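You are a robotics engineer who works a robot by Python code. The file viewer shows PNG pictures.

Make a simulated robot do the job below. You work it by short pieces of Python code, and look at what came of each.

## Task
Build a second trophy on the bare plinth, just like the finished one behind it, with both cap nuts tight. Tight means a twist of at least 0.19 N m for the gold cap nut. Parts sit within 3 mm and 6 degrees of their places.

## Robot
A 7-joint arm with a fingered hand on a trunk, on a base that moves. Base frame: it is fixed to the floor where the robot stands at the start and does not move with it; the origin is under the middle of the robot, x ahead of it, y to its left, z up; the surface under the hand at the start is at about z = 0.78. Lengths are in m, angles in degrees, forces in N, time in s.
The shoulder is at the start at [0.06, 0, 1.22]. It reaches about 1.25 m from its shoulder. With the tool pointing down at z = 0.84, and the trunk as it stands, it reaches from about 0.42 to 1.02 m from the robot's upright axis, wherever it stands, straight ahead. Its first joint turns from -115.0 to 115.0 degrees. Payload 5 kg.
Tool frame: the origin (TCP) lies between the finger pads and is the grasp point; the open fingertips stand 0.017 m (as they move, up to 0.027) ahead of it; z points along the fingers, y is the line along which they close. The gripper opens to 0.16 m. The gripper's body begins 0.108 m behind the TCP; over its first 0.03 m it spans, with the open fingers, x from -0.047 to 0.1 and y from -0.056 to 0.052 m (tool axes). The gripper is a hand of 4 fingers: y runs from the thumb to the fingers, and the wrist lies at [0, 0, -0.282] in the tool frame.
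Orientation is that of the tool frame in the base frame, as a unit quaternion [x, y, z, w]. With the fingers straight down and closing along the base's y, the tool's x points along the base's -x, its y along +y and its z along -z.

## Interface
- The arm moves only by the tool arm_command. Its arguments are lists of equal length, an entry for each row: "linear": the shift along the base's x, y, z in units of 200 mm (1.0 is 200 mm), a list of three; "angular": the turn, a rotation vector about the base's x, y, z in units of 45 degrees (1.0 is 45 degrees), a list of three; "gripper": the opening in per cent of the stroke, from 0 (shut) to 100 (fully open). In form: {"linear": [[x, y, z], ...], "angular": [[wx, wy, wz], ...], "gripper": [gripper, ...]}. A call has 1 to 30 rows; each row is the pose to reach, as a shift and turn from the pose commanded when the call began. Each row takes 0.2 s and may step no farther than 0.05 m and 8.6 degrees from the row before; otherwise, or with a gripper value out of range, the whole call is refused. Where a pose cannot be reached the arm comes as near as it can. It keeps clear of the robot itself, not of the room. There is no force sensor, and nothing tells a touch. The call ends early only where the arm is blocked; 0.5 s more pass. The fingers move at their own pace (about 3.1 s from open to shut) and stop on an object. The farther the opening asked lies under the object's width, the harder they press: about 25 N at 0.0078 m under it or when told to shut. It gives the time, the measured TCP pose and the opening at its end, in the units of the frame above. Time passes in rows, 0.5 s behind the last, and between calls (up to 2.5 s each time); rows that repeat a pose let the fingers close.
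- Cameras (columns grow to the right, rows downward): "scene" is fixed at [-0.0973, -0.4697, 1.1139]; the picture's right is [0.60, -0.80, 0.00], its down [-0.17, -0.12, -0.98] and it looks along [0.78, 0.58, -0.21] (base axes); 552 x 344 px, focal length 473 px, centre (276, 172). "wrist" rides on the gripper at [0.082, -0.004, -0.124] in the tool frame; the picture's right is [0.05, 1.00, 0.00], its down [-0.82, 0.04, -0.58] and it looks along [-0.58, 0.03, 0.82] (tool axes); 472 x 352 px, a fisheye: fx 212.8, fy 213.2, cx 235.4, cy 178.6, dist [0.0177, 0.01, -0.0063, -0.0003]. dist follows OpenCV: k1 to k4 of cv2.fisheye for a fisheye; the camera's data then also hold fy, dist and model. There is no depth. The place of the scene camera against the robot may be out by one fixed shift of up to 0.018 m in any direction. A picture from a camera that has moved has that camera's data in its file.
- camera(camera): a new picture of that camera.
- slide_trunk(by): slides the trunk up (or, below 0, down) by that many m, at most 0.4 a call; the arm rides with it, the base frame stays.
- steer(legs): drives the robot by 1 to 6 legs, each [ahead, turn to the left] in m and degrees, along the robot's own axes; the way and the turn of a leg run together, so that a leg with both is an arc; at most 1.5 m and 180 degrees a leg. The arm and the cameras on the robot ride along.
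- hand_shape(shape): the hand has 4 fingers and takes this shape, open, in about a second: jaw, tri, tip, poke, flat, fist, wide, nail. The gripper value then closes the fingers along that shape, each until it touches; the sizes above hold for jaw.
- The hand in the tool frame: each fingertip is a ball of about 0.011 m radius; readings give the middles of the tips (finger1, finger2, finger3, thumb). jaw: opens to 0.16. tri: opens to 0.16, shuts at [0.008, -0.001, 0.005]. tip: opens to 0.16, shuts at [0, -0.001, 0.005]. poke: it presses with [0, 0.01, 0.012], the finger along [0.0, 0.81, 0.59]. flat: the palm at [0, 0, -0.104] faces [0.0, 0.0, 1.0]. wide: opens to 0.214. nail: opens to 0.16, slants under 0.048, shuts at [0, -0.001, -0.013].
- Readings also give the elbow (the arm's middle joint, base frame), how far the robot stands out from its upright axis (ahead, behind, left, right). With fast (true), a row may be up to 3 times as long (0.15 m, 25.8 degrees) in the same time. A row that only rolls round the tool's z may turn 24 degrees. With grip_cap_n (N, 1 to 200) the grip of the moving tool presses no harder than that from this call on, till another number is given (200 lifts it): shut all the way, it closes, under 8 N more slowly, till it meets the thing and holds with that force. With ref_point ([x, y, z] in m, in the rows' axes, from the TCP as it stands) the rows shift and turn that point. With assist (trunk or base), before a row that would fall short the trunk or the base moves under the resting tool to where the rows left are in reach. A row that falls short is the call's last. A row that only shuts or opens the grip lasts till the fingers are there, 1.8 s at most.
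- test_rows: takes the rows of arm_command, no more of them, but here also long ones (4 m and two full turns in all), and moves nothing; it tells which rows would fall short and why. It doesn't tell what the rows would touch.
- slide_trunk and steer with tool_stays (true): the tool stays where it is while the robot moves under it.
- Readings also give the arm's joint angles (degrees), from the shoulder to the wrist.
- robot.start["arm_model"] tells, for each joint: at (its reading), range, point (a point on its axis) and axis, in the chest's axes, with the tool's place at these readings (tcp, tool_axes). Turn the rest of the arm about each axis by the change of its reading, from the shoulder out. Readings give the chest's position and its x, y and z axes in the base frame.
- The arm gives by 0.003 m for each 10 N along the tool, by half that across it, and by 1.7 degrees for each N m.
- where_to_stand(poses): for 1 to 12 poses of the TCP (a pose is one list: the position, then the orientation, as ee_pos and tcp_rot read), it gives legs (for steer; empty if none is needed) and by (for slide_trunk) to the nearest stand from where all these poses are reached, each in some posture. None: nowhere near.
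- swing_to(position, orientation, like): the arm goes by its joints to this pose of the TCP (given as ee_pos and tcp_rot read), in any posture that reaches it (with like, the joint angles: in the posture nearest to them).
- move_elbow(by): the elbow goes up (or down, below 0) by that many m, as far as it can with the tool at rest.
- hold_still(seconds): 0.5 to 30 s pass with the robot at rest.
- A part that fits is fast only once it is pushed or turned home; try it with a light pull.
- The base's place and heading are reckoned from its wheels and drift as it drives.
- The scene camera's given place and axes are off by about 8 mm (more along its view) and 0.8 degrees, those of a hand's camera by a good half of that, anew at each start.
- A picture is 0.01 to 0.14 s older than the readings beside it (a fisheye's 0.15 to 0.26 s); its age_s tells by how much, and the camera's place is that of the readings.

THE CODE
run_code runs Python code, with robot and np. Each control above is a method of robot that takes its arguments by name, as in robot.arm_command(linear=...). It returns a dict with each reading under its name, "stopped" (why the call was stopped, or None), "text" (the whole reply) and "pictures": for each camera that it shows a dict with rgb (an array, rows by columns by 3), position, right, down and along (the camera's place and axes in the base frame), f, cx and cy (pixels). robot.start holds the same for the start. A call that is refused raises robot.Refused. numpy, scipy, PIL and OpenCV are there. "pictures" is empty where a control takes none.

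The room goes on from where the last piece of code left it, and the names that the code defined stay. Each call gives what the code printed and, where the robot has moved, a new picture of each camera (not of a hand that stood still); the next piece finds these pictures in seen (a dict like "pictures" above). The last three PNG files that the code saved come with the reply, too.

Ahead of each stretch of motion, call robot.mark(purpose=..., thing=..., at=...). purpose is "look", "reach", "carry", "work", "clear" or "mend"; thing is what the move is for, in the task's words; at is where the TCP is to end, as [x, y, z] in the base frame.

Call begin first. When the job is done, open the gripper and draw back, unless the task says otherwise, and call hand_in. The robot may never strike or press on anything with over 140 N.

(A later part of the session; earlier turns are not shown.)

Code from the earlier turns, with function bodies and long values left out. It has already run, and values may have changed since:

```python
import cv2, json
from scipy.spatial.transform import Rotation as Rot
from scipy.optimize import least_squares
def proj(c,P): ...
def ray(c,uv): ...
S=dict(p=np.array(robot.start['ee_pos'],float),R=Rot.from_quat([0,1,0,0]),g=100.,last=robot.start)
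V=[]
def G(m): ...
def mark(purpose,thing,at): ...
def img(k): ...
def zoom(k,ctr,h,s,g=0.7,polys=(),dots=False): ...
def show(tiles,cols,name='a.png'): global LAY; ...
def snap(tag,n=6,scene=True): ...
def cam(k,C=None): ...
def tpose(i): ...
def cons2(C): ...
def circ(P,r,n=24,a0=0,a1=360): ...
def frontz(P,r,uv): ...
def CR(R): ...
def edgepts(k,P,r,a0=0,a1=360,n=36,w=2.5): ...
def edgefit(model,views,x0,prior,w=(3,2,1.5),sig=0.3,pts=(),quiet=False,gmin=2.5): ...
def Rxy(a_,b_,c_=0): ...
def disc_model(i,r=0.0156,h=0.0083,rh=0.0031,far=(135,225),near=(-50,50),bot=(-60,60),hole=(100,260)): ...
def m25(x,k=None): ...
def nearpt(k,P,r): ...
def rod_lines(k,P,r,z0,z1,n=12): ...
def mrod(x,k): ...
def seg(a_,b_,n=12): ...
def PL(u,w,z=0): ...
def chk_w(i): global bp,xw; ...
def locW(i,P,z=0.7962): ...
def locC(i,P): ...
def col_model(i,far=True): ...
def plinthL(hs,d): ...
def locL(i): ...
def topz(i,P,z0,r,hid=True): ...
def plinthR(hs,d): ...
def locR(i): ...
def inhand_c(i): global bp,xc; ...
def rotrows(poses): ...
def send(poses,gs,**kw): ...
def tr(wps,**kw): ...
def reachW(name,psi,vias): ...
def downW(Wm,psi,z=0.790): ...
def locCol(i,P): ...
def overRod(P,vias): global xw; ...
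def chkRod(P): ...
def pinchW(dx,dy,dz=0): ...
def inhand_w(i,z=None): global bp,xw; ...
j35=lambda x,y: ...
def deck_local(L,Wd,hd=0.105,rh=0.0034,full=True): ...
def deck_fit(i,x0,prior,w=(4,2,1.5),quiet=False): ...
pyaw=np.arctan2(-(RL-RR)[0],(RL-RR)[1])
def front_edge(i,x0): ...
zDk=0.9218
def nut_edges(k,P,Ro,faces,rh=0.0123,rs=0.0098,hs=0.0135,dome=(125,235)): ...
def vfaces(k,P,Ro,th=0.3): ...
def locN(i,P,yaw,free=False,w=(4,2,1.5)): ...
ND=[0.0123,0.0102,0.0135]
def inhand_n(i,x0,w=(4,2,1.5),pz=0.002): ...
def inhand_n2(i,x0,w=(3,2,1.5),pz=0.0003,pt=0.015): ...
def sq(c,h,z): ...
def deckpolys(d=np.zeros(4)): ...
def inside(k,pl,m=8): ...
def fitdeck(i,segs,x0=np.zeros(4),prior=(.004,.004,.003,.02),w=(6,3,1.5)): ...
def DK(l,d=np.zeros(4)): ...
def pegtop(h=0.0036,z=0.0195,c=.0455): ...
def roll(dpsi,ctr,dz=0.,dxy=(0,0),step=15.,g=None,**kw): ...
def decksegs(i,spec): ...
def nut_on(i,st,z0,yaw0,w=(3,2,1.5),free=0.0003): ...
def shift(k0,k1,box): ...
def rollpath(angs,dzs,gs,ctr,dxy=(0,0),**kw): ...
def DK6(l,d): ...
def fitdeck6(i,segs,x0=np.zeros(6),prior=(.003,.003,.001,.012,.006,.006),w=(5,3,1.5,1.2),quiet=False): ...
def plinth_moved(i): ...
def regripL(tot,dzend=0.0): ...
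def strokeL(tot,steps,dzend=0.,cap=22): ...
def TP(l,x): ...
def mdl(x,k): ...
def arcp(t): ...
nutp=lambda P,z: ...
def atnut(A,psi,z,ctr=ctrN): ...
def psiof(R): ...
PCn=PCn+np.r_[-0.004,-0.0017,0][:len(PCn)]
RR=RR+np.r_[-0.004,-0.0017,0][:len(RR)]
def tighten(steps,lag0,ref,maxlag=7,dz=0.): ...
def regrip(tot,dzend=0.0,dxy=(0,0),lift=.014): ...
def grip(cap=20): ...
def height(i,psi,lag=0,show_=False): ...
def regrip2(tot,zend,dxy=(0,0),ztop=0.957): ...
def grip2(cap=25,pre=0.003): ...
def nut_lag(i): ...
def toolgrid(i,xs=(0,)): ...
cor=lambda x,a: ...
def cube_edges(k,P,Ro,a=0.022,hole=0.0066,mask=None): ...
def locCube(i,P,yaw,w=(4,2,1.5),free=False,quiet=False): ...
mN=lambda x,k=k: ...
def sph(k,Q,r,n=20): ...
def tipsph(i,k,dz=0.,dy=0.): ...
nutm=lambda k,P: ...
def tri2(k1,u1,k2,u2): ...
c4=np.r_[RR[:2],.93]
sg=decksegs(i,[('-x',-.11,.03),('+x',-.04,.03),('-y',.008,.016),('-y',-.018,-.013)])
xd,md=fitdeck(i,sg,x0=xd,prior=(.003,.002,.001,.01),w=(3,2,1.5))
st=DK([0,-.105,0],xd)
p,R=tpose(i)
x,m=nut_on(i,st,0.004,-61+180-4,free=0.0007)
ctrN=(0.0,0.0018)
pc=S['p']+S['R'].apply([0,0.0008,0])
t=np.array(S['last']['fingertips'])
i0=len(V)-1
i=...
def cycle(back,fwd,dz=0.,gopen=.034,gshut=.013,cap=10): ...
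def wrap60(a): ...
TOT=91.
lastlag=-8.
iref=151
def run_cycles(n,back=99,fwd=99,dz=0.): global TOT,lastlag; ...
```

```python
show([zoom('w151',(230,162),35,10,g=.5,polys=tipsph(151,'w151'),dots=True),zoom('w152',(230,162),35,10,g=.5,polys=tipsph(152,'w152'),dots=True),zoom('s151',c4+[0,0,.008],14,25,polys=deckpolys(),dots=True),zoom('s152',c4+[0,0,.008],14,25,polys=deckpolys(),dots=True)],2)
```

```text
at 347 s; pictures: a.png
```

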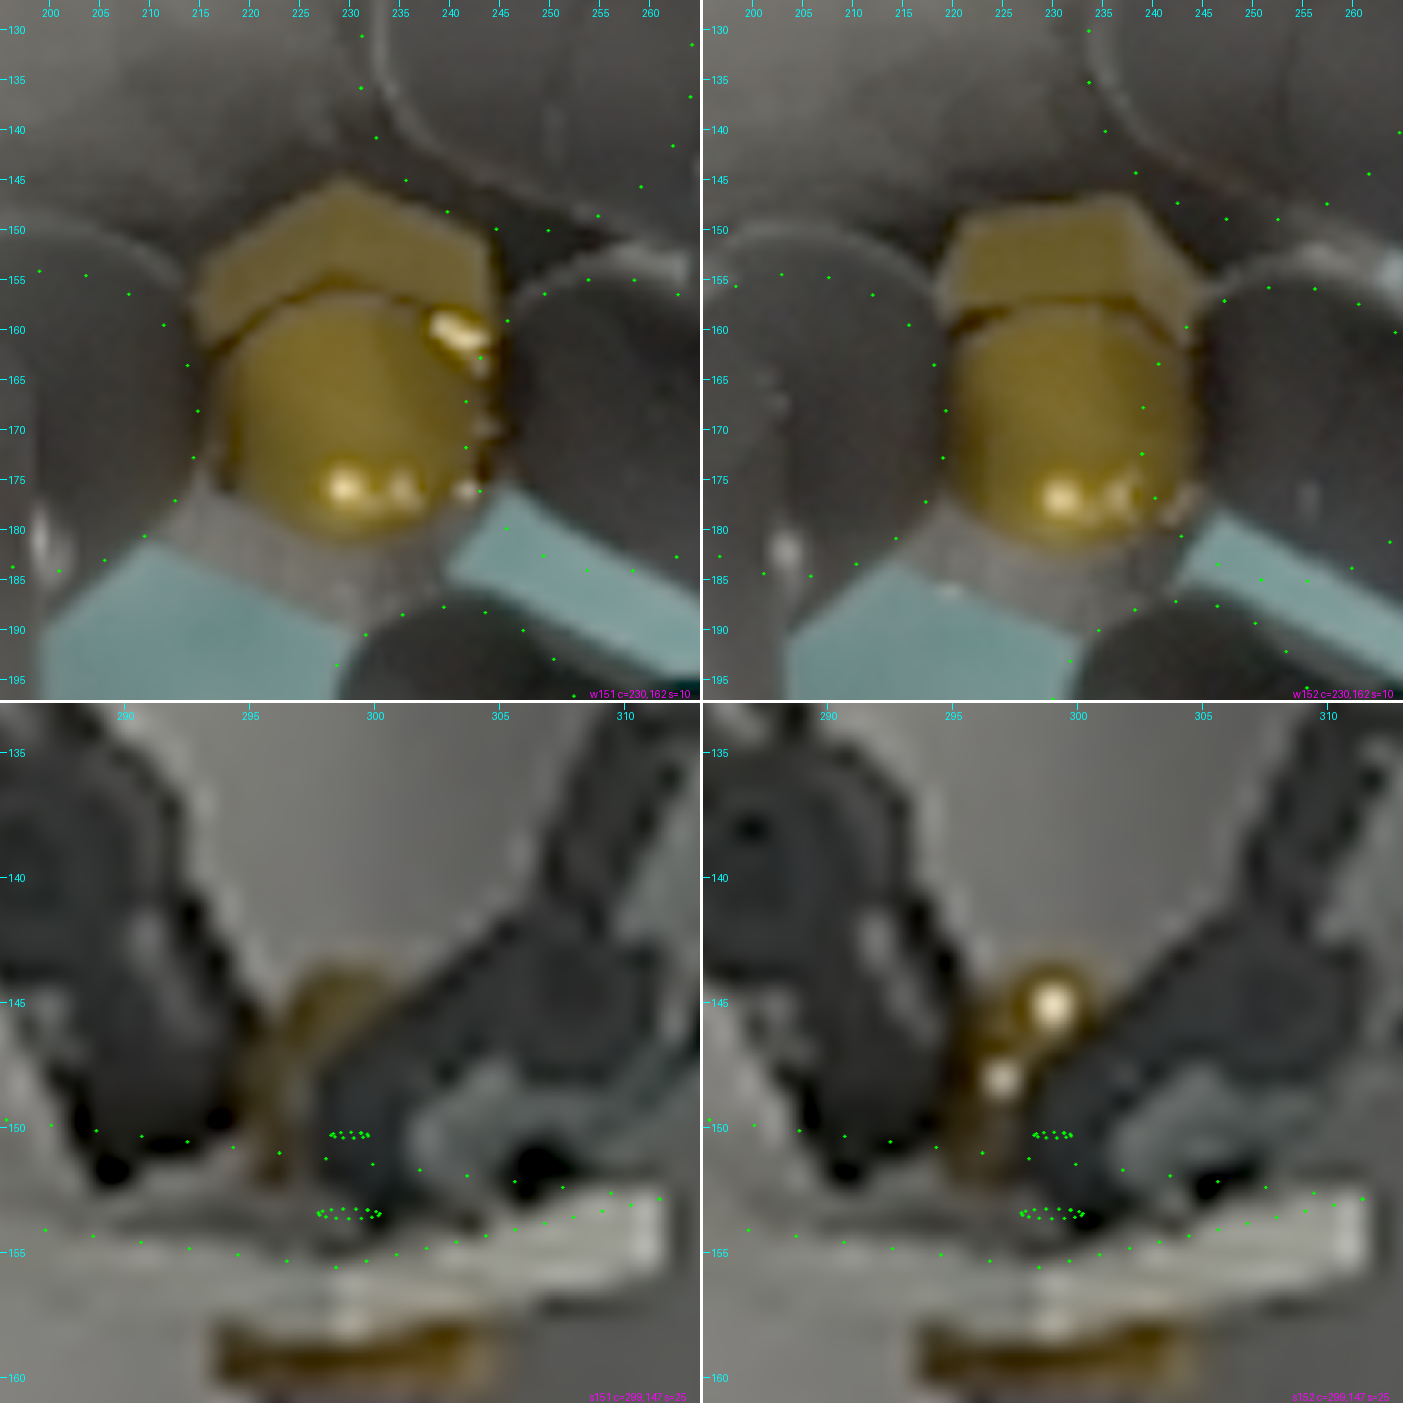

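```python
lastlag=21.; TOT=181.
run_cycles(2)
```

```text
V153 stroke: tp=[0.9274 0.2212 0.9443] cam-cmd=[ 3.3  1.3 -1.5] read-cmd=[ 2.1  0.7 -0.8] dR=[ 0.14 -0.   -0.31] op=0.0168 J=[-13.4, 62.9, 4.3, 76.3, -5.4, 40.6, 89.0]
   tips=[[30.0, 13.7, 4.8], [-0.8, 21.7, 6.6], [-29.7, 14.8, 4.8], [0.1, -18.8, 2.3]]
   lag (-7.0, 230.4, 158.5, 0.35) slip -7.0 total 273.0 plinth [-0.03 -0.01]
V154 stroke: tp=[0.9262 0.2212 0.9447] cam-cmd=[ 2.1  1.3 -1.1] read-cmd=[ 2.3  0.6 -0.6] dR=[ 0.51  0.11 -0.23] op=0.0175 J=[-12.7, 62.9, 5.2, 76.4, -6.1, 40.6, 89.2]
   tips=[[29.9, 15.5, 4.5], [-0.8, 21.7, 6.6], [-30.4, 13.4, 4.0], [0.2, -20.1, 3.0]]
   lag (24.0, 230.6, 158.2, 0.34) slip -8.0 total 364.0 plinth [-0.02 -0.01]
at 358 s; pictures: scene, wrist, a.png
```

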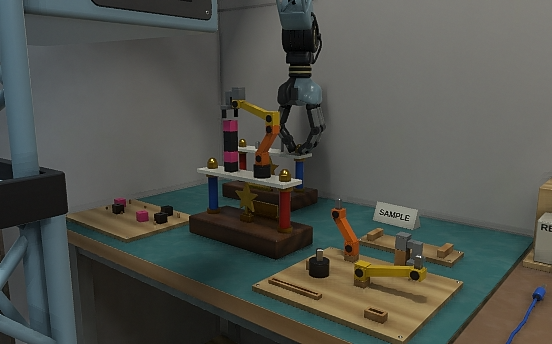

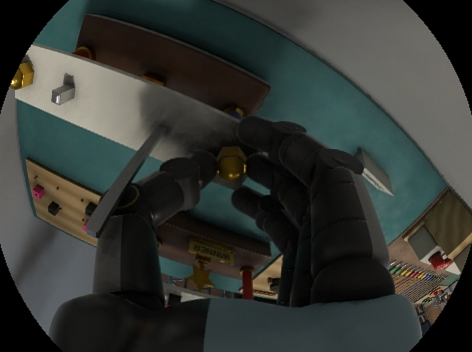

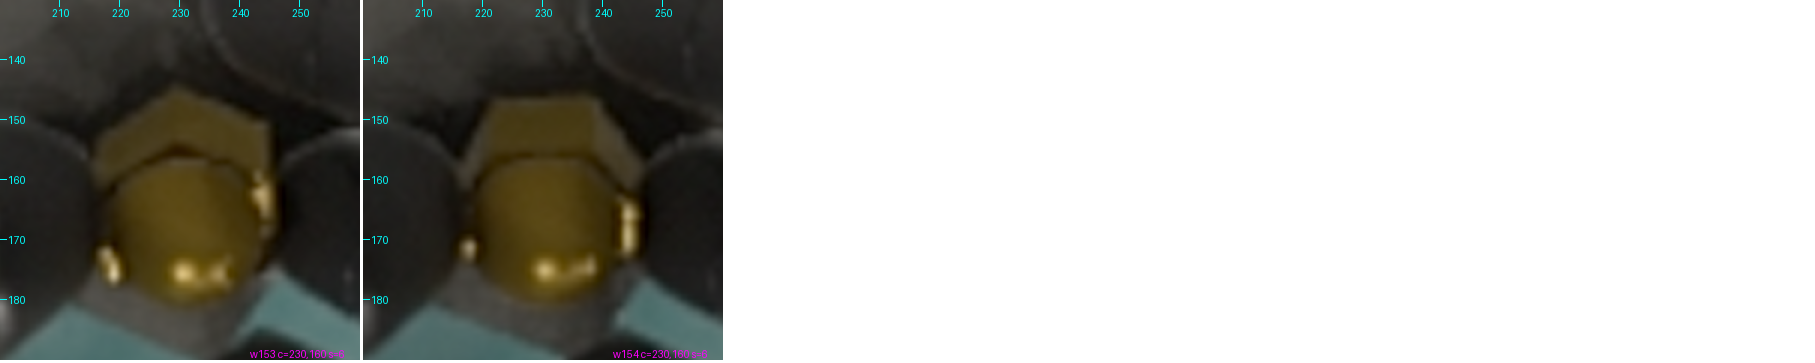

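```python
run_cycles(8,dz=-0.0003)
```

```text
V155 stroke: tp=[0.9258 0.2223 0.9451] cam-cmd=[ 1.7  2.4 -0.4] read-cmd=[ 1.6  2.2 -0.3] dR=[ 0.21 -0.21  0.18] op=0.0153 J=[-13.0, 62.7, 5.0, 76.8, -6.5, 40.1, 89.4]
   tips=[[31.1, 15.1, 4.7], [0.3, 19.9, 6.7], [-30.2, 12.7, 5.1], [-0.7, -16.1, 1.3]]
   lag (-13.0, 231.6, 157.6, 0.3) slip -16.0 total 447.0 plinth [-0.03 -0.01]
V156 stroke: tp=[0.9247 0.2217 0.9441] cam-cmd=[ 0.5  1.8 -1.4] read-cmd=[ 1.8  1.7 -0.5] dR=[0.35 0.08 0.1 ] op=0.0132 J=[-12.9, 63.0, 4.9, 76.4, -6.1, 40.4, 89.1]
   tips=[[29.5, 14.1, 5.9], [0.3, 19.9, 6.7], [-30.4, 15.2, 5.2], [0.2, -16.6, 2.4]]
   lag (13.0, 231.4, 158.0, 0.31) slip -13.0 total 533.0 plinth [-0.01 -0.01]
V157 stroke: tp=[0.9276 0.2211 0.9443] cam-cmd=[ 3.4  1.1 -1.2] read-cmd=[ 4.3  2.1 -0.2] dR=[0.36 0.28 0.02] op=0.0126 J=[-12.8, 63.0, 5.1, 76.0, -6.1, 40.9, 89.1]
   tips=[[29.5, 14.1, 5.9], [0.3, 19.9, 6.7], [-29.9, 15.3, 5.2], [0.9, -17.9, 3.5]]
   lag (-12.0, 230.5, 158.6, 0.31) slip -4.0 total 628.0 plinth [ 0.02 -0.03]
V158 stroke: tp=[0.9266 0.2229 0.9449] cam-cmd=[ 2.4  3.  -0.6] read-cmd=[ 3.2  2.2 -0.5] dR=[ 0.33 -0.02  0.08] op=0.0149 J=[-12.9, 62.9, 5.1, 76.4, -6.4, 40.4, 89.3]
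   tips=[[29.5, 12.3, 5.4], [0.4, 23.4, 5.9], [-29.8, 13.1, 4.9], [-0.2, -18.5, 3.9]]
   lag (20.0, 231.4, 157.9, 0.31) slip -7.0 total 720.0 plinth [ 0.03 -0.03]
V159 stroke: tp=[0.9269 0.2216 0.945 ] cam-cmd=[ 2.8  1.6 -0.5] read-cmd=[ 3.2  2.1 -0.9] dR=[ 0.19  0.09 -0.11] op=0.0166 J=[-13.0, 63.0, 5.0, 76.2, -6.1, 40.7, 89.3]
   tips=[[30.6, 13.7, 3.8], [0.4, 23.4, 5.9], [-30.2, 15.3, 4.4], [0.0, -20.0, 3.4]]
   lag (-6.0, 230.8, 157.9, 0.37) slip -5.0 total 814.0 plinth [ 0.01 -0.03]
V160 stroke: tp=[0.9267 0.2213 0.9441] cam-cmd=[ 2.6  1.3 -1.4] read-cmd=[ 1.9  2.  -2. ] dR=[0.45 0.16 0.01] op=0.0145 J=[-12.7, 63.1, 5.2, 76.2, -6.1, 40.5, 89.1]
   tips=[[30.7, 14.9, 5.6], [0.4, 19.5, 5.7], [-30.2, 12.6, 5.3], [0.3, -15.7, 3.1]]
   lag (14.0, 231.4, 157.9, 0.32) slip -19.0 total 894.0 plinth [ 0.02 -0.02]
V161 stroke: tp=[0.9292 0.2221 0.9435] cam-cmd=[ 5.1  2.1 -2. ] read-cmd=[ 3.7  1.5 -1.6] dR=[ 0.3   0.04 -0.14] op=0.0134 J=[-12.3, 63.2, 6.0, 76.1, -7.7, 40.7, 90.4]
   tips=[[30.3, 14.3, 6.0], [0.1, 19.6, 6.7], [-30.6, 17.5, 6.4], [0.4, -17.3, 2.3]]
   lag (-8.0, 229.9, 158.6, 0.34) slip -1.0 total 992.0 plinth [-0.    0.01]
V162 stroke: tp=[0.928  0.2231 0.9451] cam-cmd=[ 3.8  3.2 -0.4] read-cmd=[ 3.3  3.1 -0. ] dR=[ 0.33  0.13 -0.09] op=0.0167 J=[-12.4, 63.1, 5.8, 76.0, -7.1, 40.8, 89.7]
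   tips=[[30.2, 14.0, 3.6], [-0.6, 21.8, 6.7], [-30.1, 14.8, 5.1], [0.1, -19.0, 3.9]]
   lag (21.0, 231.7, 158.0, 0.28) slip -10.0 total 1081.0 plinth [0.   0.01]
at 401 s; pictures: scene, wrist, a.png
```

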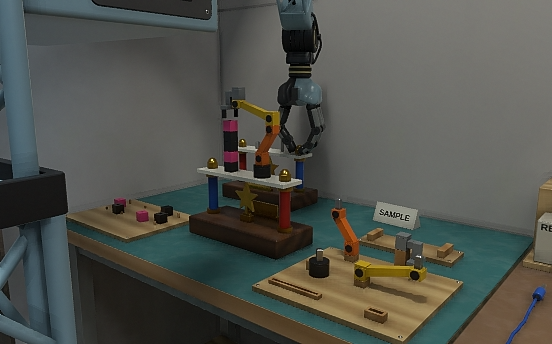

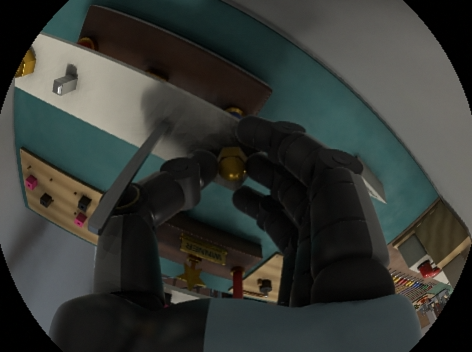

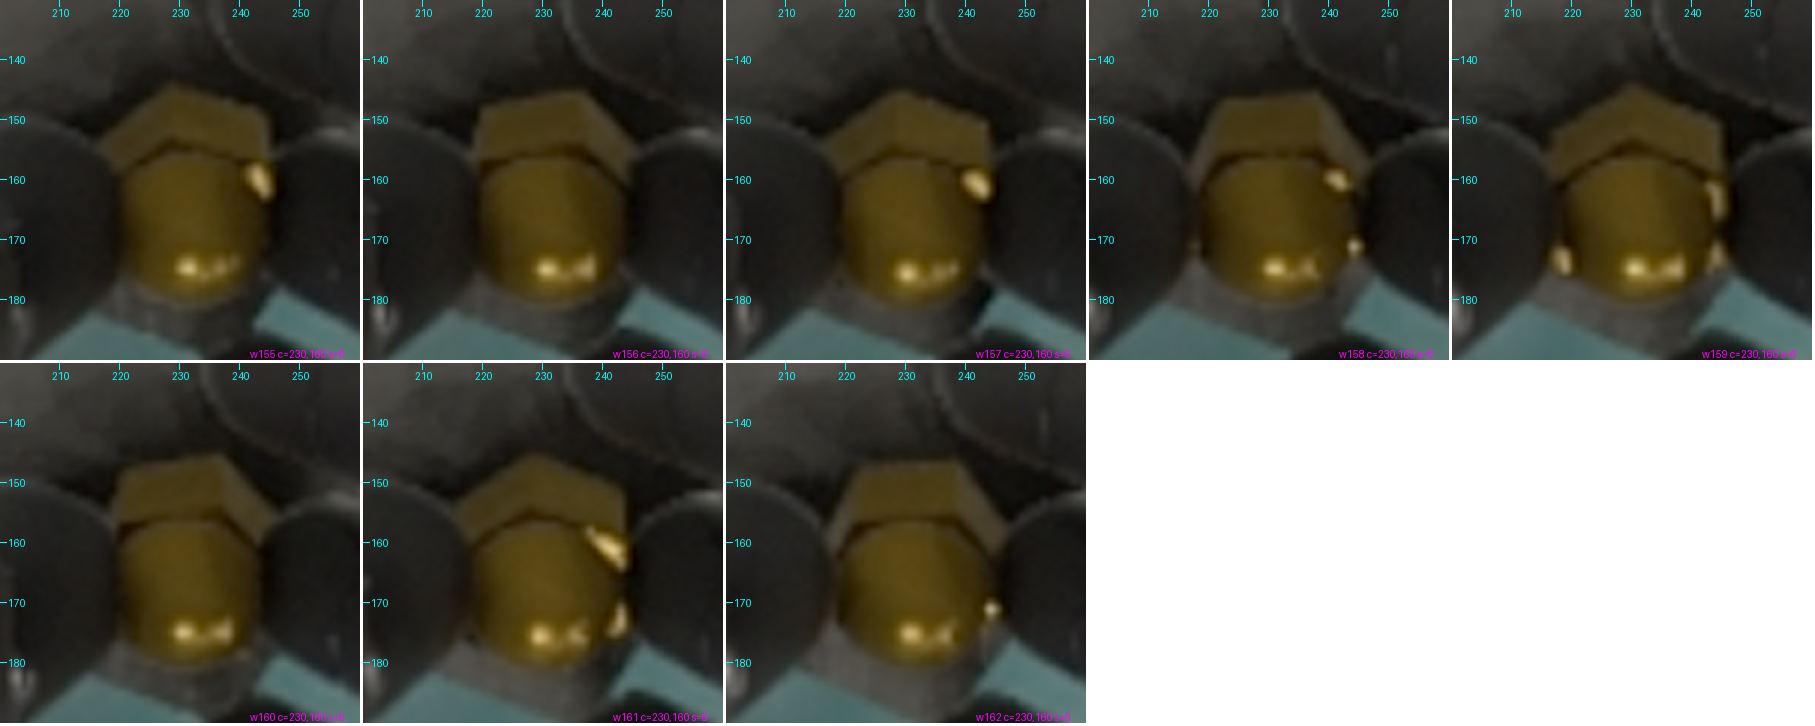

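```python
def heightR(i,lag):
    psi=psiof(tpose(i)[1]); sp=[('+x',-.07,.09),('-x',-.02,.09),('-x',-.103,-.094)]
    xd,md=fitdeck6(i,decksegs(i,sp),x0=[0.0,0,-.001,0,0,0],prior=(.003,.001,.001,.03,.002,.002),quiet=True)
    st=DK6([0,-.105,0],xd); dy=tpose(i)[1].apply([0,1,0]); k='w%d'%i
    fs=vfaces(k,st,Rxy(0,0,np.radians(psi+180-lag)))
    m=lambda x,k=k:nut_edges(k,st+dy*x[2]+[0,0,x[0]],Rxy(0,0,x[1]),fs,*ND)
    x=edgefit(m,[k],np.array([0.003,np.radians(psi+180-lag),0]),np.array([.004,.3,.003]),w=(3,2,1.5),quiet=True); print(i,'height',round(x[0]*1000,2),'dy',round(x[2]*1000,1),xd.round(4))
    return zoom(k,(222,165),38,5,polys=m(x)+md,dots=True,g=.5)
T=[heightR(i,l) for i,l in[(151,-8),(153,-7),(157,-12),(159,-6),(161,-8)]]
for i,l in[(154,24),(158,20),(162,21)]: heightR(i,l)
T+=[zoom('s%d'%i,c4+[0,0,.006],9.5,20,polys=deckpolys(),dots=True) for i in(151,153,157,159,161)]
show(T,5)
```

```text
151 height 4.57 dy 0.3 [ 0.0022 -0.     -0.0036 -0.0178 -0.0021 -0.0004]
153 height 4.9 dy 0.5 [ 0.0056 -0.0001 -0.0036 -0.0364 -0.0017 -0.0003]
157 height -0.21 dy 1.4 [-0.0025  0.     -0.0072 -0.0033 -0.0008 -0.0013]
159 height 0.16 dy 1.3 [ 0.003  -0.     -0.0059 -0.0516 -0.0011 -0.0009]
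161 height -2.36 dy 0.3 [-0.0016  0.     -0.0078 -0.0045 -0.0012 -0.0014]
154 height 1.42 dy 0.2 [ 0.0009 -0.     -0.0009 -0.0091  0.0007 -0.    ]
158 height 1.18 dy -1.4 [ 0.0007 -0.     -0.0005  0.0063  0.0006  0.0001]
162 height 4.3 dy -1.4 [ 0.0052 -0.     -0.0028 -0.0225 -0.0003 -0.0003]
at 401 s; pictures: a.png
```

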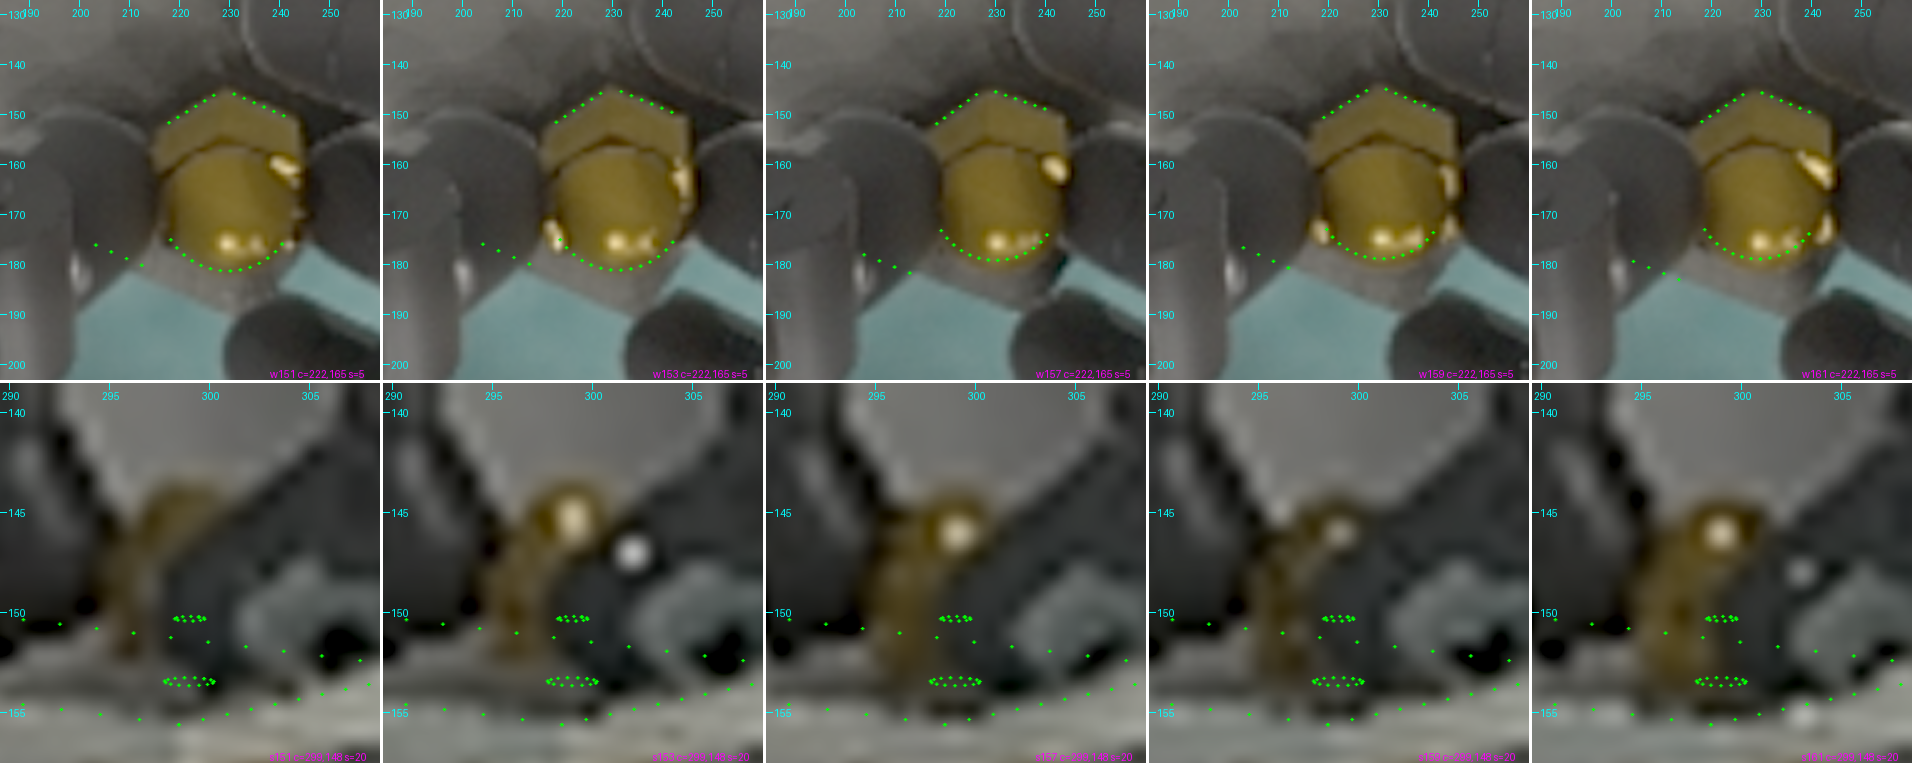

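```python
run_cycles(4)
```

```text
V163 stroke: tp=[0.9276 0.2228 0.9442] cam-cmd=[ 3.5  2.8 -1.3] read-cmd=[ 3.5  1.3 -0.2] dR=[0.44 0.08 0.24] op=0.0197 J=[-12.1, 63.1, 6.3, 76.2, -7.6, 40.7, 89.9]
   tips=[[30.2, 14.0, 3.6], [-0.3, 22.2, 5.8], [-30.5, 15.2, 4.2], [0.0, -19.0, 3.7]]
   lag (-1.0, 232.4, 156.8, 0.23) slip -1.0 total 1179.0 plinth [0.02 0.  ]
V164 stroke: tp=[0.926  0.2209 0.9443] cam-cmd=[ 1.9  1.  -1.2] read-cmd=[ 3.6  1.2 -0.7] dR=[ 0.38  0.01 -0.09] op=0.0139 J=[-12.3, 63.0, 6.0, 76.4, -7.4, 40.5, 90.1]
   tips=[[29.9, 13.4, 5.5], [0.1, 19.7, 7.4], [-29.9, 13.4, 5.0], [-0.1, -16.9, 2.9]]
   lag (-24.0, 230.9, 156.8, 0.26) slip -2.0 total 1276.0 plinth [-0.    0.01]
V165 stroke: tp=[0.9266 0.2229 0.9438] cam-cmd=[ 2.5  3.  -1.7] read-cmd=[ 3.9  1.8 -0.5] dR=[ 0.61  0.16 -0.01] op=0.0147 J=[-11.8, 63.1, 6.7, 76.2, -8.0, 40.8, 90.3]
   tips=[[29.9, 13.4, 5.5], [-0.3, 20.9, 7.1], [-29.9, 13.4, 5.0], [-0.1, -16.9, 2.9]]
   lag (-3.0, 231.8, 156.9, 0.29) slip -18.0 total 1357.0 plinth [-0.02  0.02]
V166 stroke: tp=[0.9279 0.2227 0.944 ] cam-cmd=[ 3.8  2.8 -1.5] read-cmd=[ 2.6  2.  -0.6] dR=[ 0.44  0.11 -0.04] op=0.0133 J=[-12.2, 63.1, 6.1, 76.1, -7.5, 40.8, 90.0]
   tips=[[30.3, 15.9, 6.7], [-0.3, 20.9, 7.1], [-30.8, 14.4, 5.8], [0.1, -19.0, 3.5]]
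   lag (-26.0, 231.0, 156.8, 0.29) slip -2.0 total 1454.0 plinth [0.02 0.02]
at 421 s; pictures: scene, wrist, a.png
```

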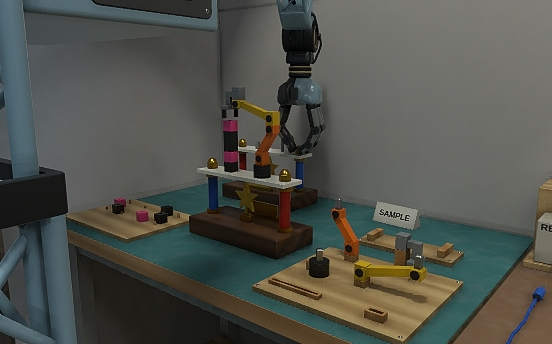

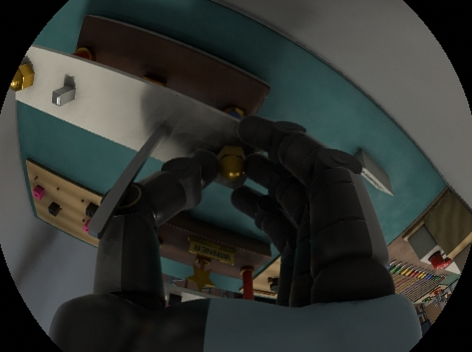

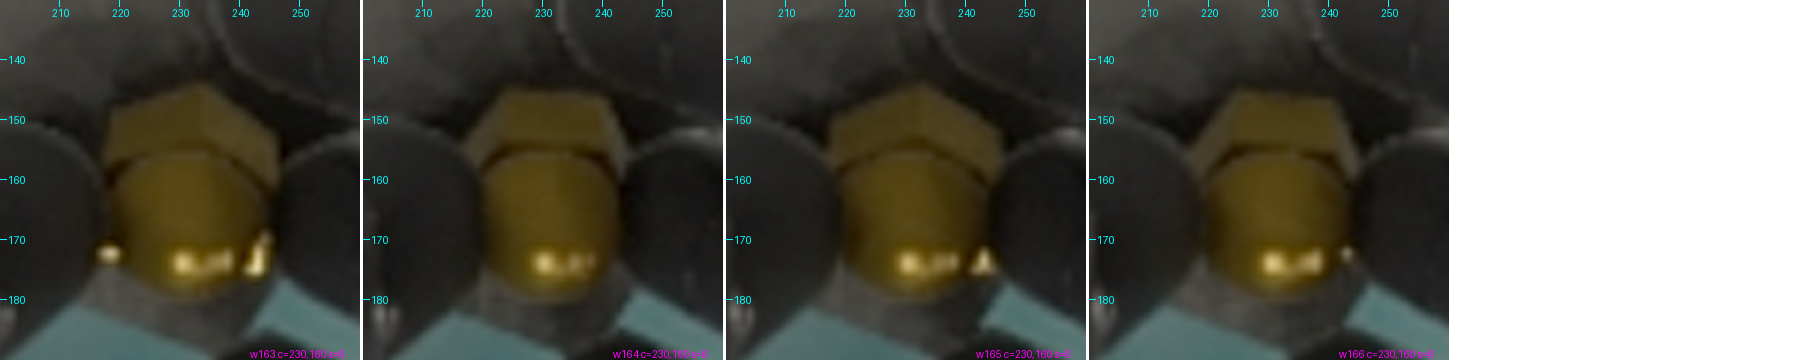

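```python
run_cycles(4)
```

```text
V167 stroke: tp=[0.9273 0.2228 0.9452] cam-cmd=[ 3.1  2.9 -0.3] read-cmd=[2.5 2.6 0.2] dR=[0.46 0.17 0.08] op=0.0164 J=[-11.8, 63.1, 6.9, 76.1, -8.4, 40.9, 90.5]
   tips=[[29.9, 14.9, 4.9], [0.0, 22.6, 7.0], [-29.8, 14.5, 5.3], [0.7, -19.6, 2.0]]
   lag (-3.0, 231.4, 155.6, 0.42) slip -16.0 total 1537.0 plinth [0.01 0.01]
V168 stroke: tp=[0.9285 0.2224 0.9433] cam-cmd=[ 4.3  2.5 -2.2] read-cmd=[ 2.3  0.9 -1.6] dR=[ 0.47  0.02 -0.14] op=0.0129 J=[-11.6, 63.1, 7.0, 76.4, -8.7, 40.6, 90.9]
   tips=[[30.1, 16.1, 5.8], [0.0, 18.7, 6.7], [-30.1, 15.8, 6.3], [0.5, -18.4, 4.5]]
   lag (-2.0, 229.5, 155.1, 0.36) slip 22.0 total 1658.0 plinth [-0.02  0.02]
V169 stroke: tp=[0.9258 0.222  0.947 ] cam-cmd=[1.7 2.1 1.5] read-cmd=[2.7 2.2 0.3] dR=[ 0.55  0.02 -0.39] op=0.0174 J=[-11.9, 62.8, 6.5, 76.5, -7.9, 40.5, 90.6]
   tips=[[29.4, 15.7, 5.6], [0.6, 21.7, 6.8], [-28.6, 14.9, 4.5], [0.0, -17.4, 2.4]]
   lag (3.0, 232.4, 154.1, 0.25) slip 26.0 total 1783.0 plinth [-0.02  0.05]
stop
at 437 s; pictures: scene, wrist, a.png
```

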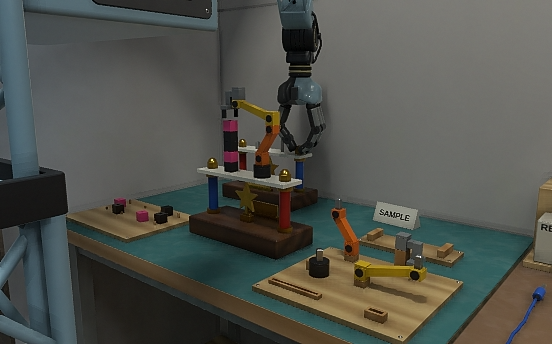

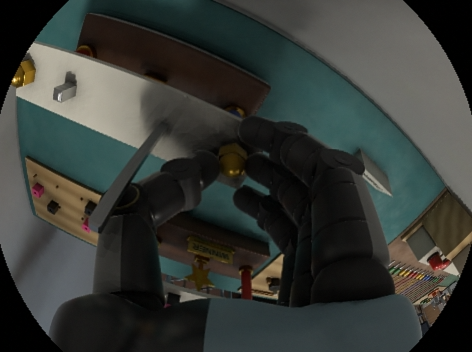

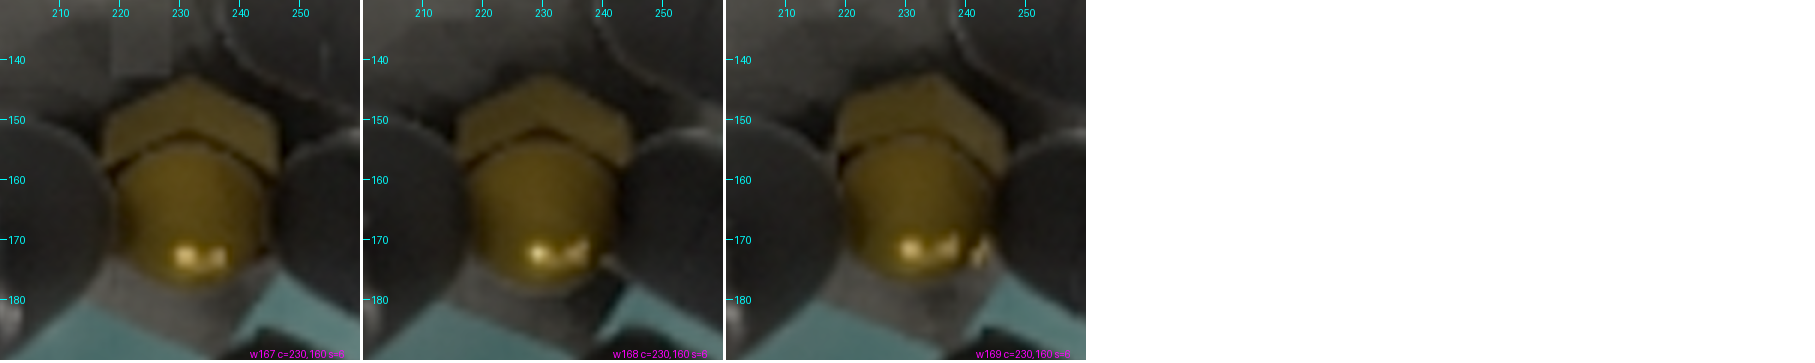

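```python
rollpath([0,8,28,48,59,62],[0]*6,[.034]*5+[.028],ctrN)
lag=grip2(cap=25,pre=0.0045)
if lag is not None: tighten([-12]*5,lag[0],lag[1:3],maxlag=16)
```

```text
[[30.2, 8.8, 2.2], [0.4, 23.8, 7.4], [-30.2, 8.1, 2.1], [-0.3, -17.4, 1.6]]
V170 gripped: tp=[0.9235 0.2215 0.9436] cam-cmd=[0.5 3.  2.6] read-cmd=[0.8 2.9 3.6] dR=[-0.07  0.38 -0.06] op=0.017 J=[-3.8, 64.8, 20.6, 76.3, -27.0, 43.6, 40.5]
   tips=[[29.9, 6.3, 1.8], [0.4, 23.8, 7.4], [-30.2, 6.8, 2.1], [-0.3, -17.4, 1.6]]
lag (24.0, 228.9, 158.9, 0.13)
V171 turn: tp=[0.9255 0.2215 0.9426] cam-cmd=[2.4 2.7 1.6] read-cmd=[2.2 2.  2.8] dR=[0.32 0.47 0.08] op=0.0151 J=[-5.2, 64.5, 18.0, 76.2, -23.3, 42.9, 50.0]
   tips=[[29.9, 6.3, 1.8], [-0.3, 20.0, 6.3], [-30.2, 6.8, 2.1], [-0.7, -12.9, 0.2]]
   lag [ -2.  231.4 158.4   0.2] plinth [-0.02  0.01]
at 443 s; pictures: scene, wrist, a.png
```

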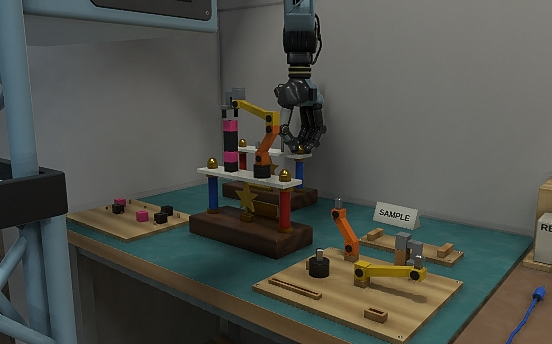

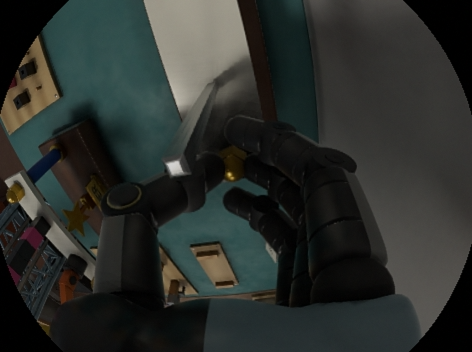

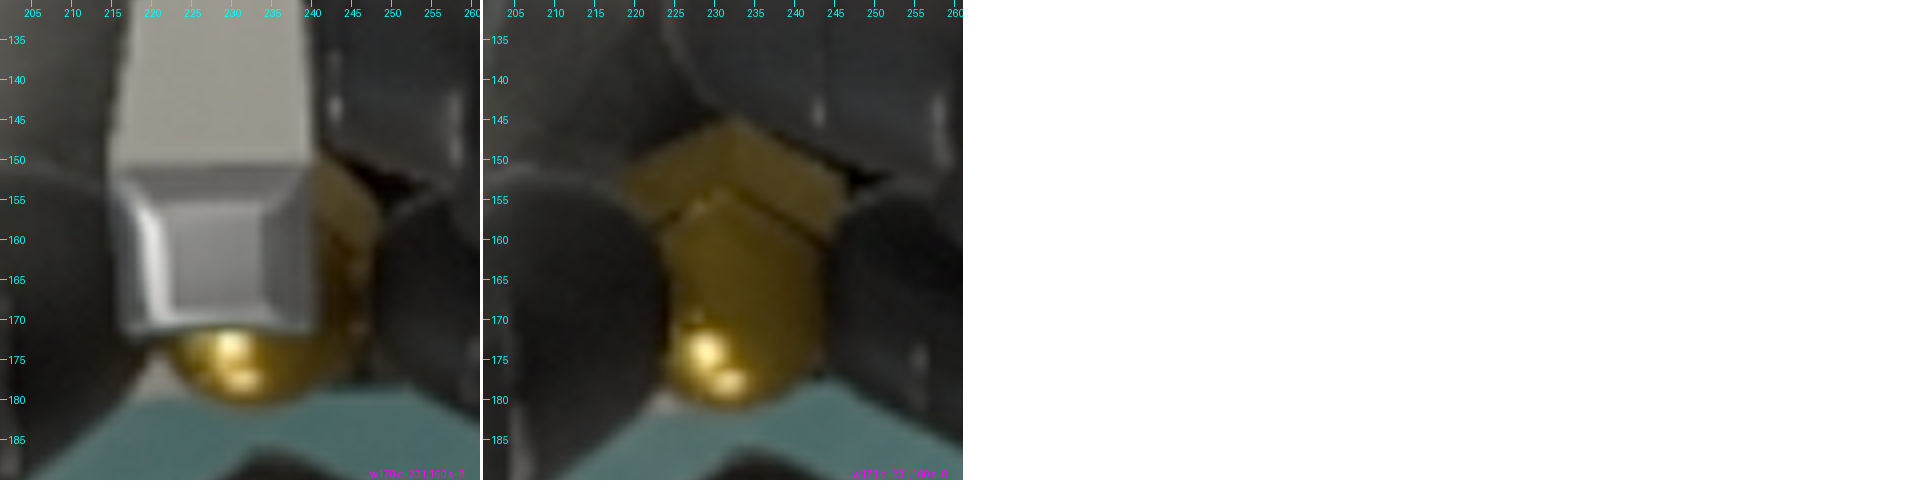

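```python
tighten([-12]*4,-2,(231.4,158.4),maxlag=26)
```

```text
V172 turn: tp=[0.9246 0.2213 0.9445] cam-cmd=[1.4 2.1 3.5] read-cmd=[1.9 0.9 1.5] dR=[0.36 0.42 0.39] op=0.0131 J=[-6.7, 64.0, 15.4, 76.3, -19.7, 42.3, 59.3]
   tips=[[30.6, 6.4, 2.3], [-0.3, 20.0, 6.3], [-29.7, 6.4, 2.5], [0.1, -13.4, 1.0]]
   lag [ -9.  232.  156.9   0.2] plinth [-0.    0.02]
V173 turn: tp=[0.9256 0.2204 0.9442] cam-cmd=[2.2 0.9 3.2] read-cmd=[2.2 2.5 4.4] dR=[0.66 0.23 0.49] op=0.0121 J=[-8.3, 63.5, 12.7, 76.4, -15.9, 41.5, 68.8]
   tips=[[30.6, 6.4, 2.3], [-0.3, 20.0, 6.3], [-29.7, 6.4, 2.5], [0.1, -13.4, 1.0]]
   lag [-13.  232.5 156.9   0.3] plinth [-0.01  0.01]
V174 turn: tp=[0.927  0.2226 0.9455] cam-cmd=[3.2 2.8 4.5] read-cmd=[2.9 4.2 4.7] dR=[0.72 0.01 0.57] op=0.012 J=[-9.9, 63.2, 9.9, 76.4, -12.0, 40.9, 78.3]
   tips=[[30.5, 6.8, 2.1], [-0.3, 20.0, 6.3], [-29.7, 6.7, 2.2], [0.1, -13.4, 1.0]]
   lag [-19.  233.  157.1   0.2] plinth [-0.02 -0.01]
V175 turn: tp=[0.9271 0.2226 0.9431] cam-cmd=[3.  2.7 2.1] read-cmd=[3.5 3.1 1.7] dR=[ 0.69  0.01 -0.  ] op=0.014 J=[-11.2, 63.3, 7.7, 76.2, -9.3, 40.6, 89.1]
   tips=[[29.9, 15.2, 5.0], [-0.3, 20.0, 6.3], [-30.2, 15.4, 4.2], [0.5, -18.6, 4.8]]
   lag [-28.  229.5 158.9   0.3] plinth [-0.03 -0.06]
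at 446 s; pictures: scene, wrist, a.png
```

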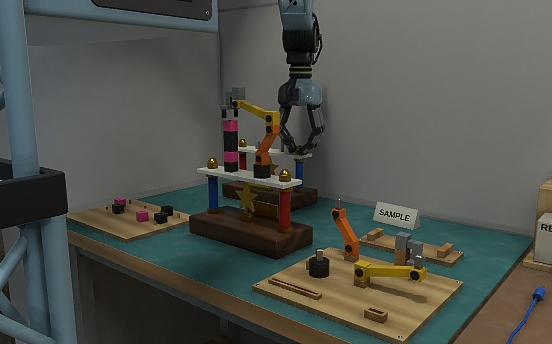

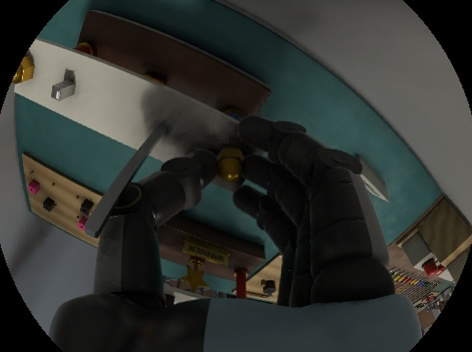

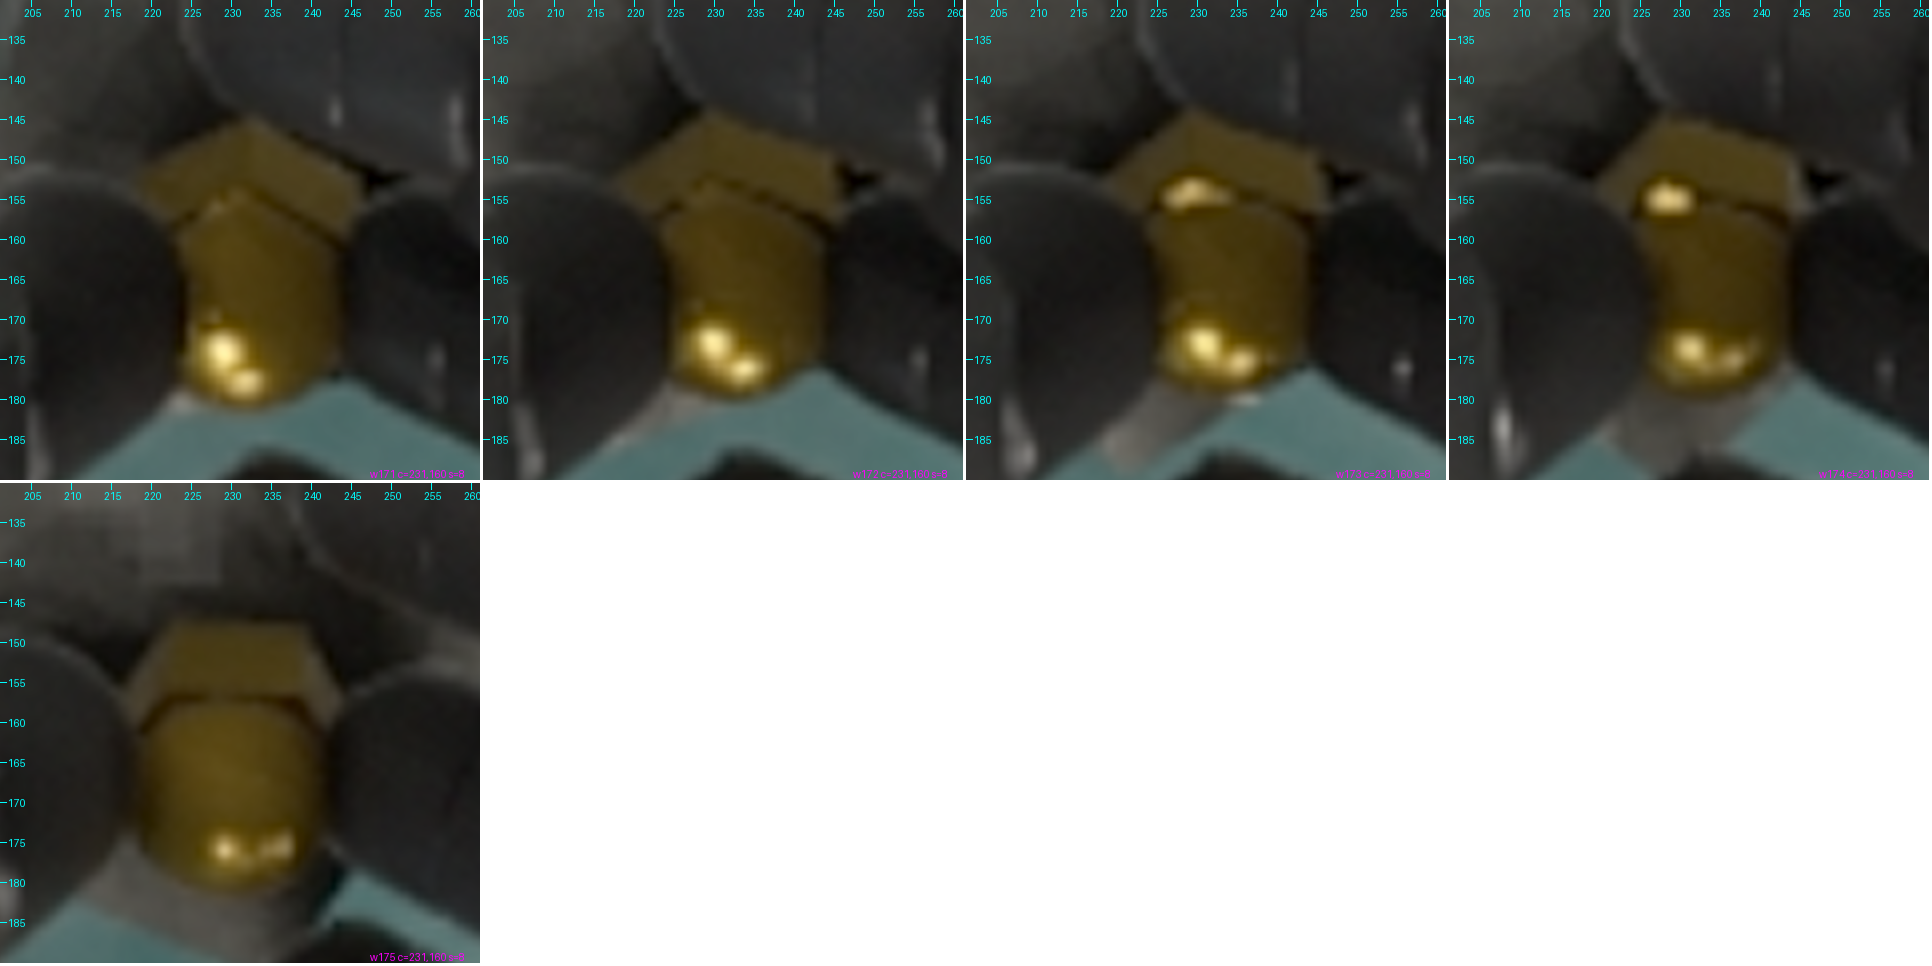

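```python
def handmask():
    m=np.zeros((352,472),np.uint8); cv2.circle(m,(235,178),222,255,-1)
    cv2.fillPoly(m,[np.array([(88,190),(150,150),(205,138),(222,108),(262,104),(315,116),(368,146),(400,240),(410,290),(440,352),(35,352),(50,296),(88,285)])],0); m[:4]=0
    return m
HM=handmask()
def gray(i):
    g=cv2.cvtColor(np.array(img('w%d'%i),np.float32),cv2.COLOR_RGB2GRAY); g=np.log(g+8); g=g-cv2.GaussianBlur(g,(0,0),6); return np.clip(128+130*g,0,255).astype(np.uint8)
def depthP(c_,u):
    d=np.array([np.ravel(ray(c_,q)) for q in u]); d/=np.linalg.norm(d,axis=1)[:,None]; o=c_['position']
    t=np.where(d[:,2]<-.1,(0.79-o[2])/np.minimum(d[:,2],-.1),2.); P=o+d*t[:,None]
    td=(zDk-o[2])/np.minimum(d[:,2],-.05); l=Rot.from_euler('z',-pyaw).apply(o+d*td[:,None]-np.r_[PCn[:2],zDk]); ond=(abs(l[:,0])<.032)&(abs(l[:,1])<.128)
    return d,np.where(ond,td,np.minimum(t,2.))
def relrot(i,j):
    """turn of the hand from view i to j as seen in the pictures, less the commanded turn (deg, base axes)"""
    ci,cj=cam('w%d'%i),cam('w%d'%j); gi,gj=gray(i),gray(j)
    u=cv2.goodFeaturesToTrack(gi,250,0.02,5,mask=HM)[:,0].astype(float); d,t=depthP(ci,u); P=ci['position']+d*t[:,None]
    dRc=V[j]['cR']*V[i]['cR'].inv(); pi_=tpose(i)[0]
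    def camj(x):
        Rr=Rot.from_rotvec(x[:3])*dRc; c_=dict(ci); c_['position']=pi_+(V[j]['cp']-V[i]['cp'])+x[3:6]+Rr.apply(ci['position']-pi_)
        for n in('right','down','along'): c_[n]=Rr.apply(ci[n])
        return c_
    c0=camj(np.zeros(6)); yy,xx=np.mgrid[0:352:8,0:472:8]; dd,tt=depthP(ci,np.stack([xx.ravel(),yy.ravel()],1).astype(float))
    mp=proj(c0,ci['position']+dd*np.minimum((0.79-ci['position'][2])/np.minimum(dd[:,2],-.1),2)[:,None]).reshape(*xx.shape,2).astype(np.float32)
    Y,X=np.mgrid[0:352,0:472].astype(np.float32); mp=cv2.remap(mp,X/8,Y/8,cv2.INTER_LINEAR,borderMode=cv2.BORDER_REPLICATE); gw=cv2.remap(gj,mp[...,0],mp[...,1],cv2.INTER_CUBIC)
    v,s_,e=cv2.calcOpticalFlowPyrLK(gi,gw,u.astype(np.float32)[:,None],None,winSize=(13,13),maxLevel=1); v=v[:,0]
    v=cv2.remap(mp,v[None,:,0],v[None,:,1],cv2.INTER_LINEAR)[0]; ok=(s_[:,0]>0)&(e[:,0]<12)&(v[:,0]>5)&(v[:,0]<466)&(v[:,1]>5)&(v[:,1]<346); ok[ok]&=HM[v[ok,1].astype(int),v[ok,0].astype(int)]>0
    d,t,v=d[ok],t[ok],v[ok]
    def res(x):
        c_=camj(x); a=proj(c_,ci['position']+d*t[:,None]); g=proj(c_,ci['position']+d*t[:,None]*1.15)-a; r=a-v
        k=-(r*g).sum(1)/((g*g).sum(1)+.15**2); return np.r_[((r+k[:,None]*g)/.15).ravel(),k,x[:3]/.02,x[3:]/.003]
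    s=least_squares(res,np.zeros(6),loss='cauchy',x_scale=.001); sd=np.sqrt(np.diag(np.linalg.inv(s.jac.T@s.jac)))
    return np.degrees(s.x[:3]).round(2),(s.x[3:]*1000).round(1),np.degrees(sd[2]).round(2),len(v)
for a,b in[(160,161),(161,162),(162,163),(163,164),(164,165),(165,166),(166,167),(167,168),(168,169),(169,175),(170,171),(171,172),(172,173),(173,174),(174,175),(137,138),(138,139),(100,101),(101,102),(102,103),(124,125),(125,126),(135,136)]: print(a,b,relrot(a,b))
```

```text
160 161 (array([-0.2 , -0.04,  0.09]), array([ 1. , -0.5,  0.4]), np.float64(0.01), 67)
161 162 (array([1.3 , 0.24, 2.81]), array([ 0.9, -1. , -0.3]), np.float64(0.08), 32)
162 163 (array([-1.07, -0.32, -2.86]), array([-0.7,  1.6,  0.1]), np.float64(0.03), 35)
163 164 (array([ 0.02, -0.11,  0.25]), array([-0.1, -0.2, -0.4]), np.float64(0.01), 67)
164 165 (array([ 0.17,  0.09, -0.31]), array([0.5, 0.2, 0.5]), np.float64(0.01), 60)
165 166 (array([-0.19, -0.02,  0.11]), array([0.4, 0.4, 0.6]), np.float64(0.01), 72)
166 167 (array([0.82, 0.64, 1.51]), array([-0.7, -0.2,  0.4]), np.float64(0.07), 17)
167 168 (array([-1.4 , -0.68, -3.  ]), array([ 0.1,  1.1, -0.3]), np.float64(0.07), 33)
168 169 (array([0.17, 0.19, 0.37]), array([-0.2, -0.1,  0.2]), np.float64(0.01), 50)
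169 175 (array([ 0.2 , -0.07, -0.26]), array([ 2.5, -0.1,  1.4]), np.float64(0.01), 64)
170 171 (array([0.96, 0.28, 1.22]), array([ 5.2, -1.1, -3.1]), np.float64(0.07), 47)
171 172 (array([0.32, 0.68, 0.03]), array([ 6. , -3.7, -2.8]), np.float64(0.14), 37)
172 173 (array([0.38, 0.15, 0.35]), array([ 2.1, -3.3, -2.2]), np.float64(0.04), 59)
173 174 (array([ 0.58,  0.24, -0.58]), array([ 2.9, -1.6,  1. ]), np.float64(0.07), 38)
174 175 (array([ 0.39, -0.39, -0.63]), array([ 3.5, -5.5,  0.4]), np.float64(0.09), 37)
137 138 (array([ 0.01, -0.07,  0.65]), array([-0.1, -0.2,  0. ]), np.float64(0.1), 43)
138 139 (array([-0.25,  0.3 , -0.02]), array([ 0.3,  0.2, -0.2]), np.float64(0.07), 42)
100 101 (array([-0.08, -0.12,  2.29]), array([-0.3, -0.4,  0.6]), np.float64(0.09), 49)
101 102 (array([-0.36, -0.03, -1.52]), array([ 0.9, -0.2,  1. ]), np.float64(0.03), 31)
102 103 (array([ 0.14, -0.31, -0.71]), array([-3. , -0.8,  3.9]), np.float64(0.16), 27)
124 125 (array([ 0.22, -0.35,  0.29]), array([-1.2,  3.6,  2.1]), np.float64(0.07), 42)
125 126 (array([-0.21,  0.13,  1.43]), array([ 1.3,  2.4, -0.2]), np.float64(0.05), 67)
135 136 (array([ 0.33, -0.38, -1.9 ]), array([-1.3, -1. , -2.2]), np.float64(0.02), 52)
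at 446 s; pictures: none, as the robot has not moved
```

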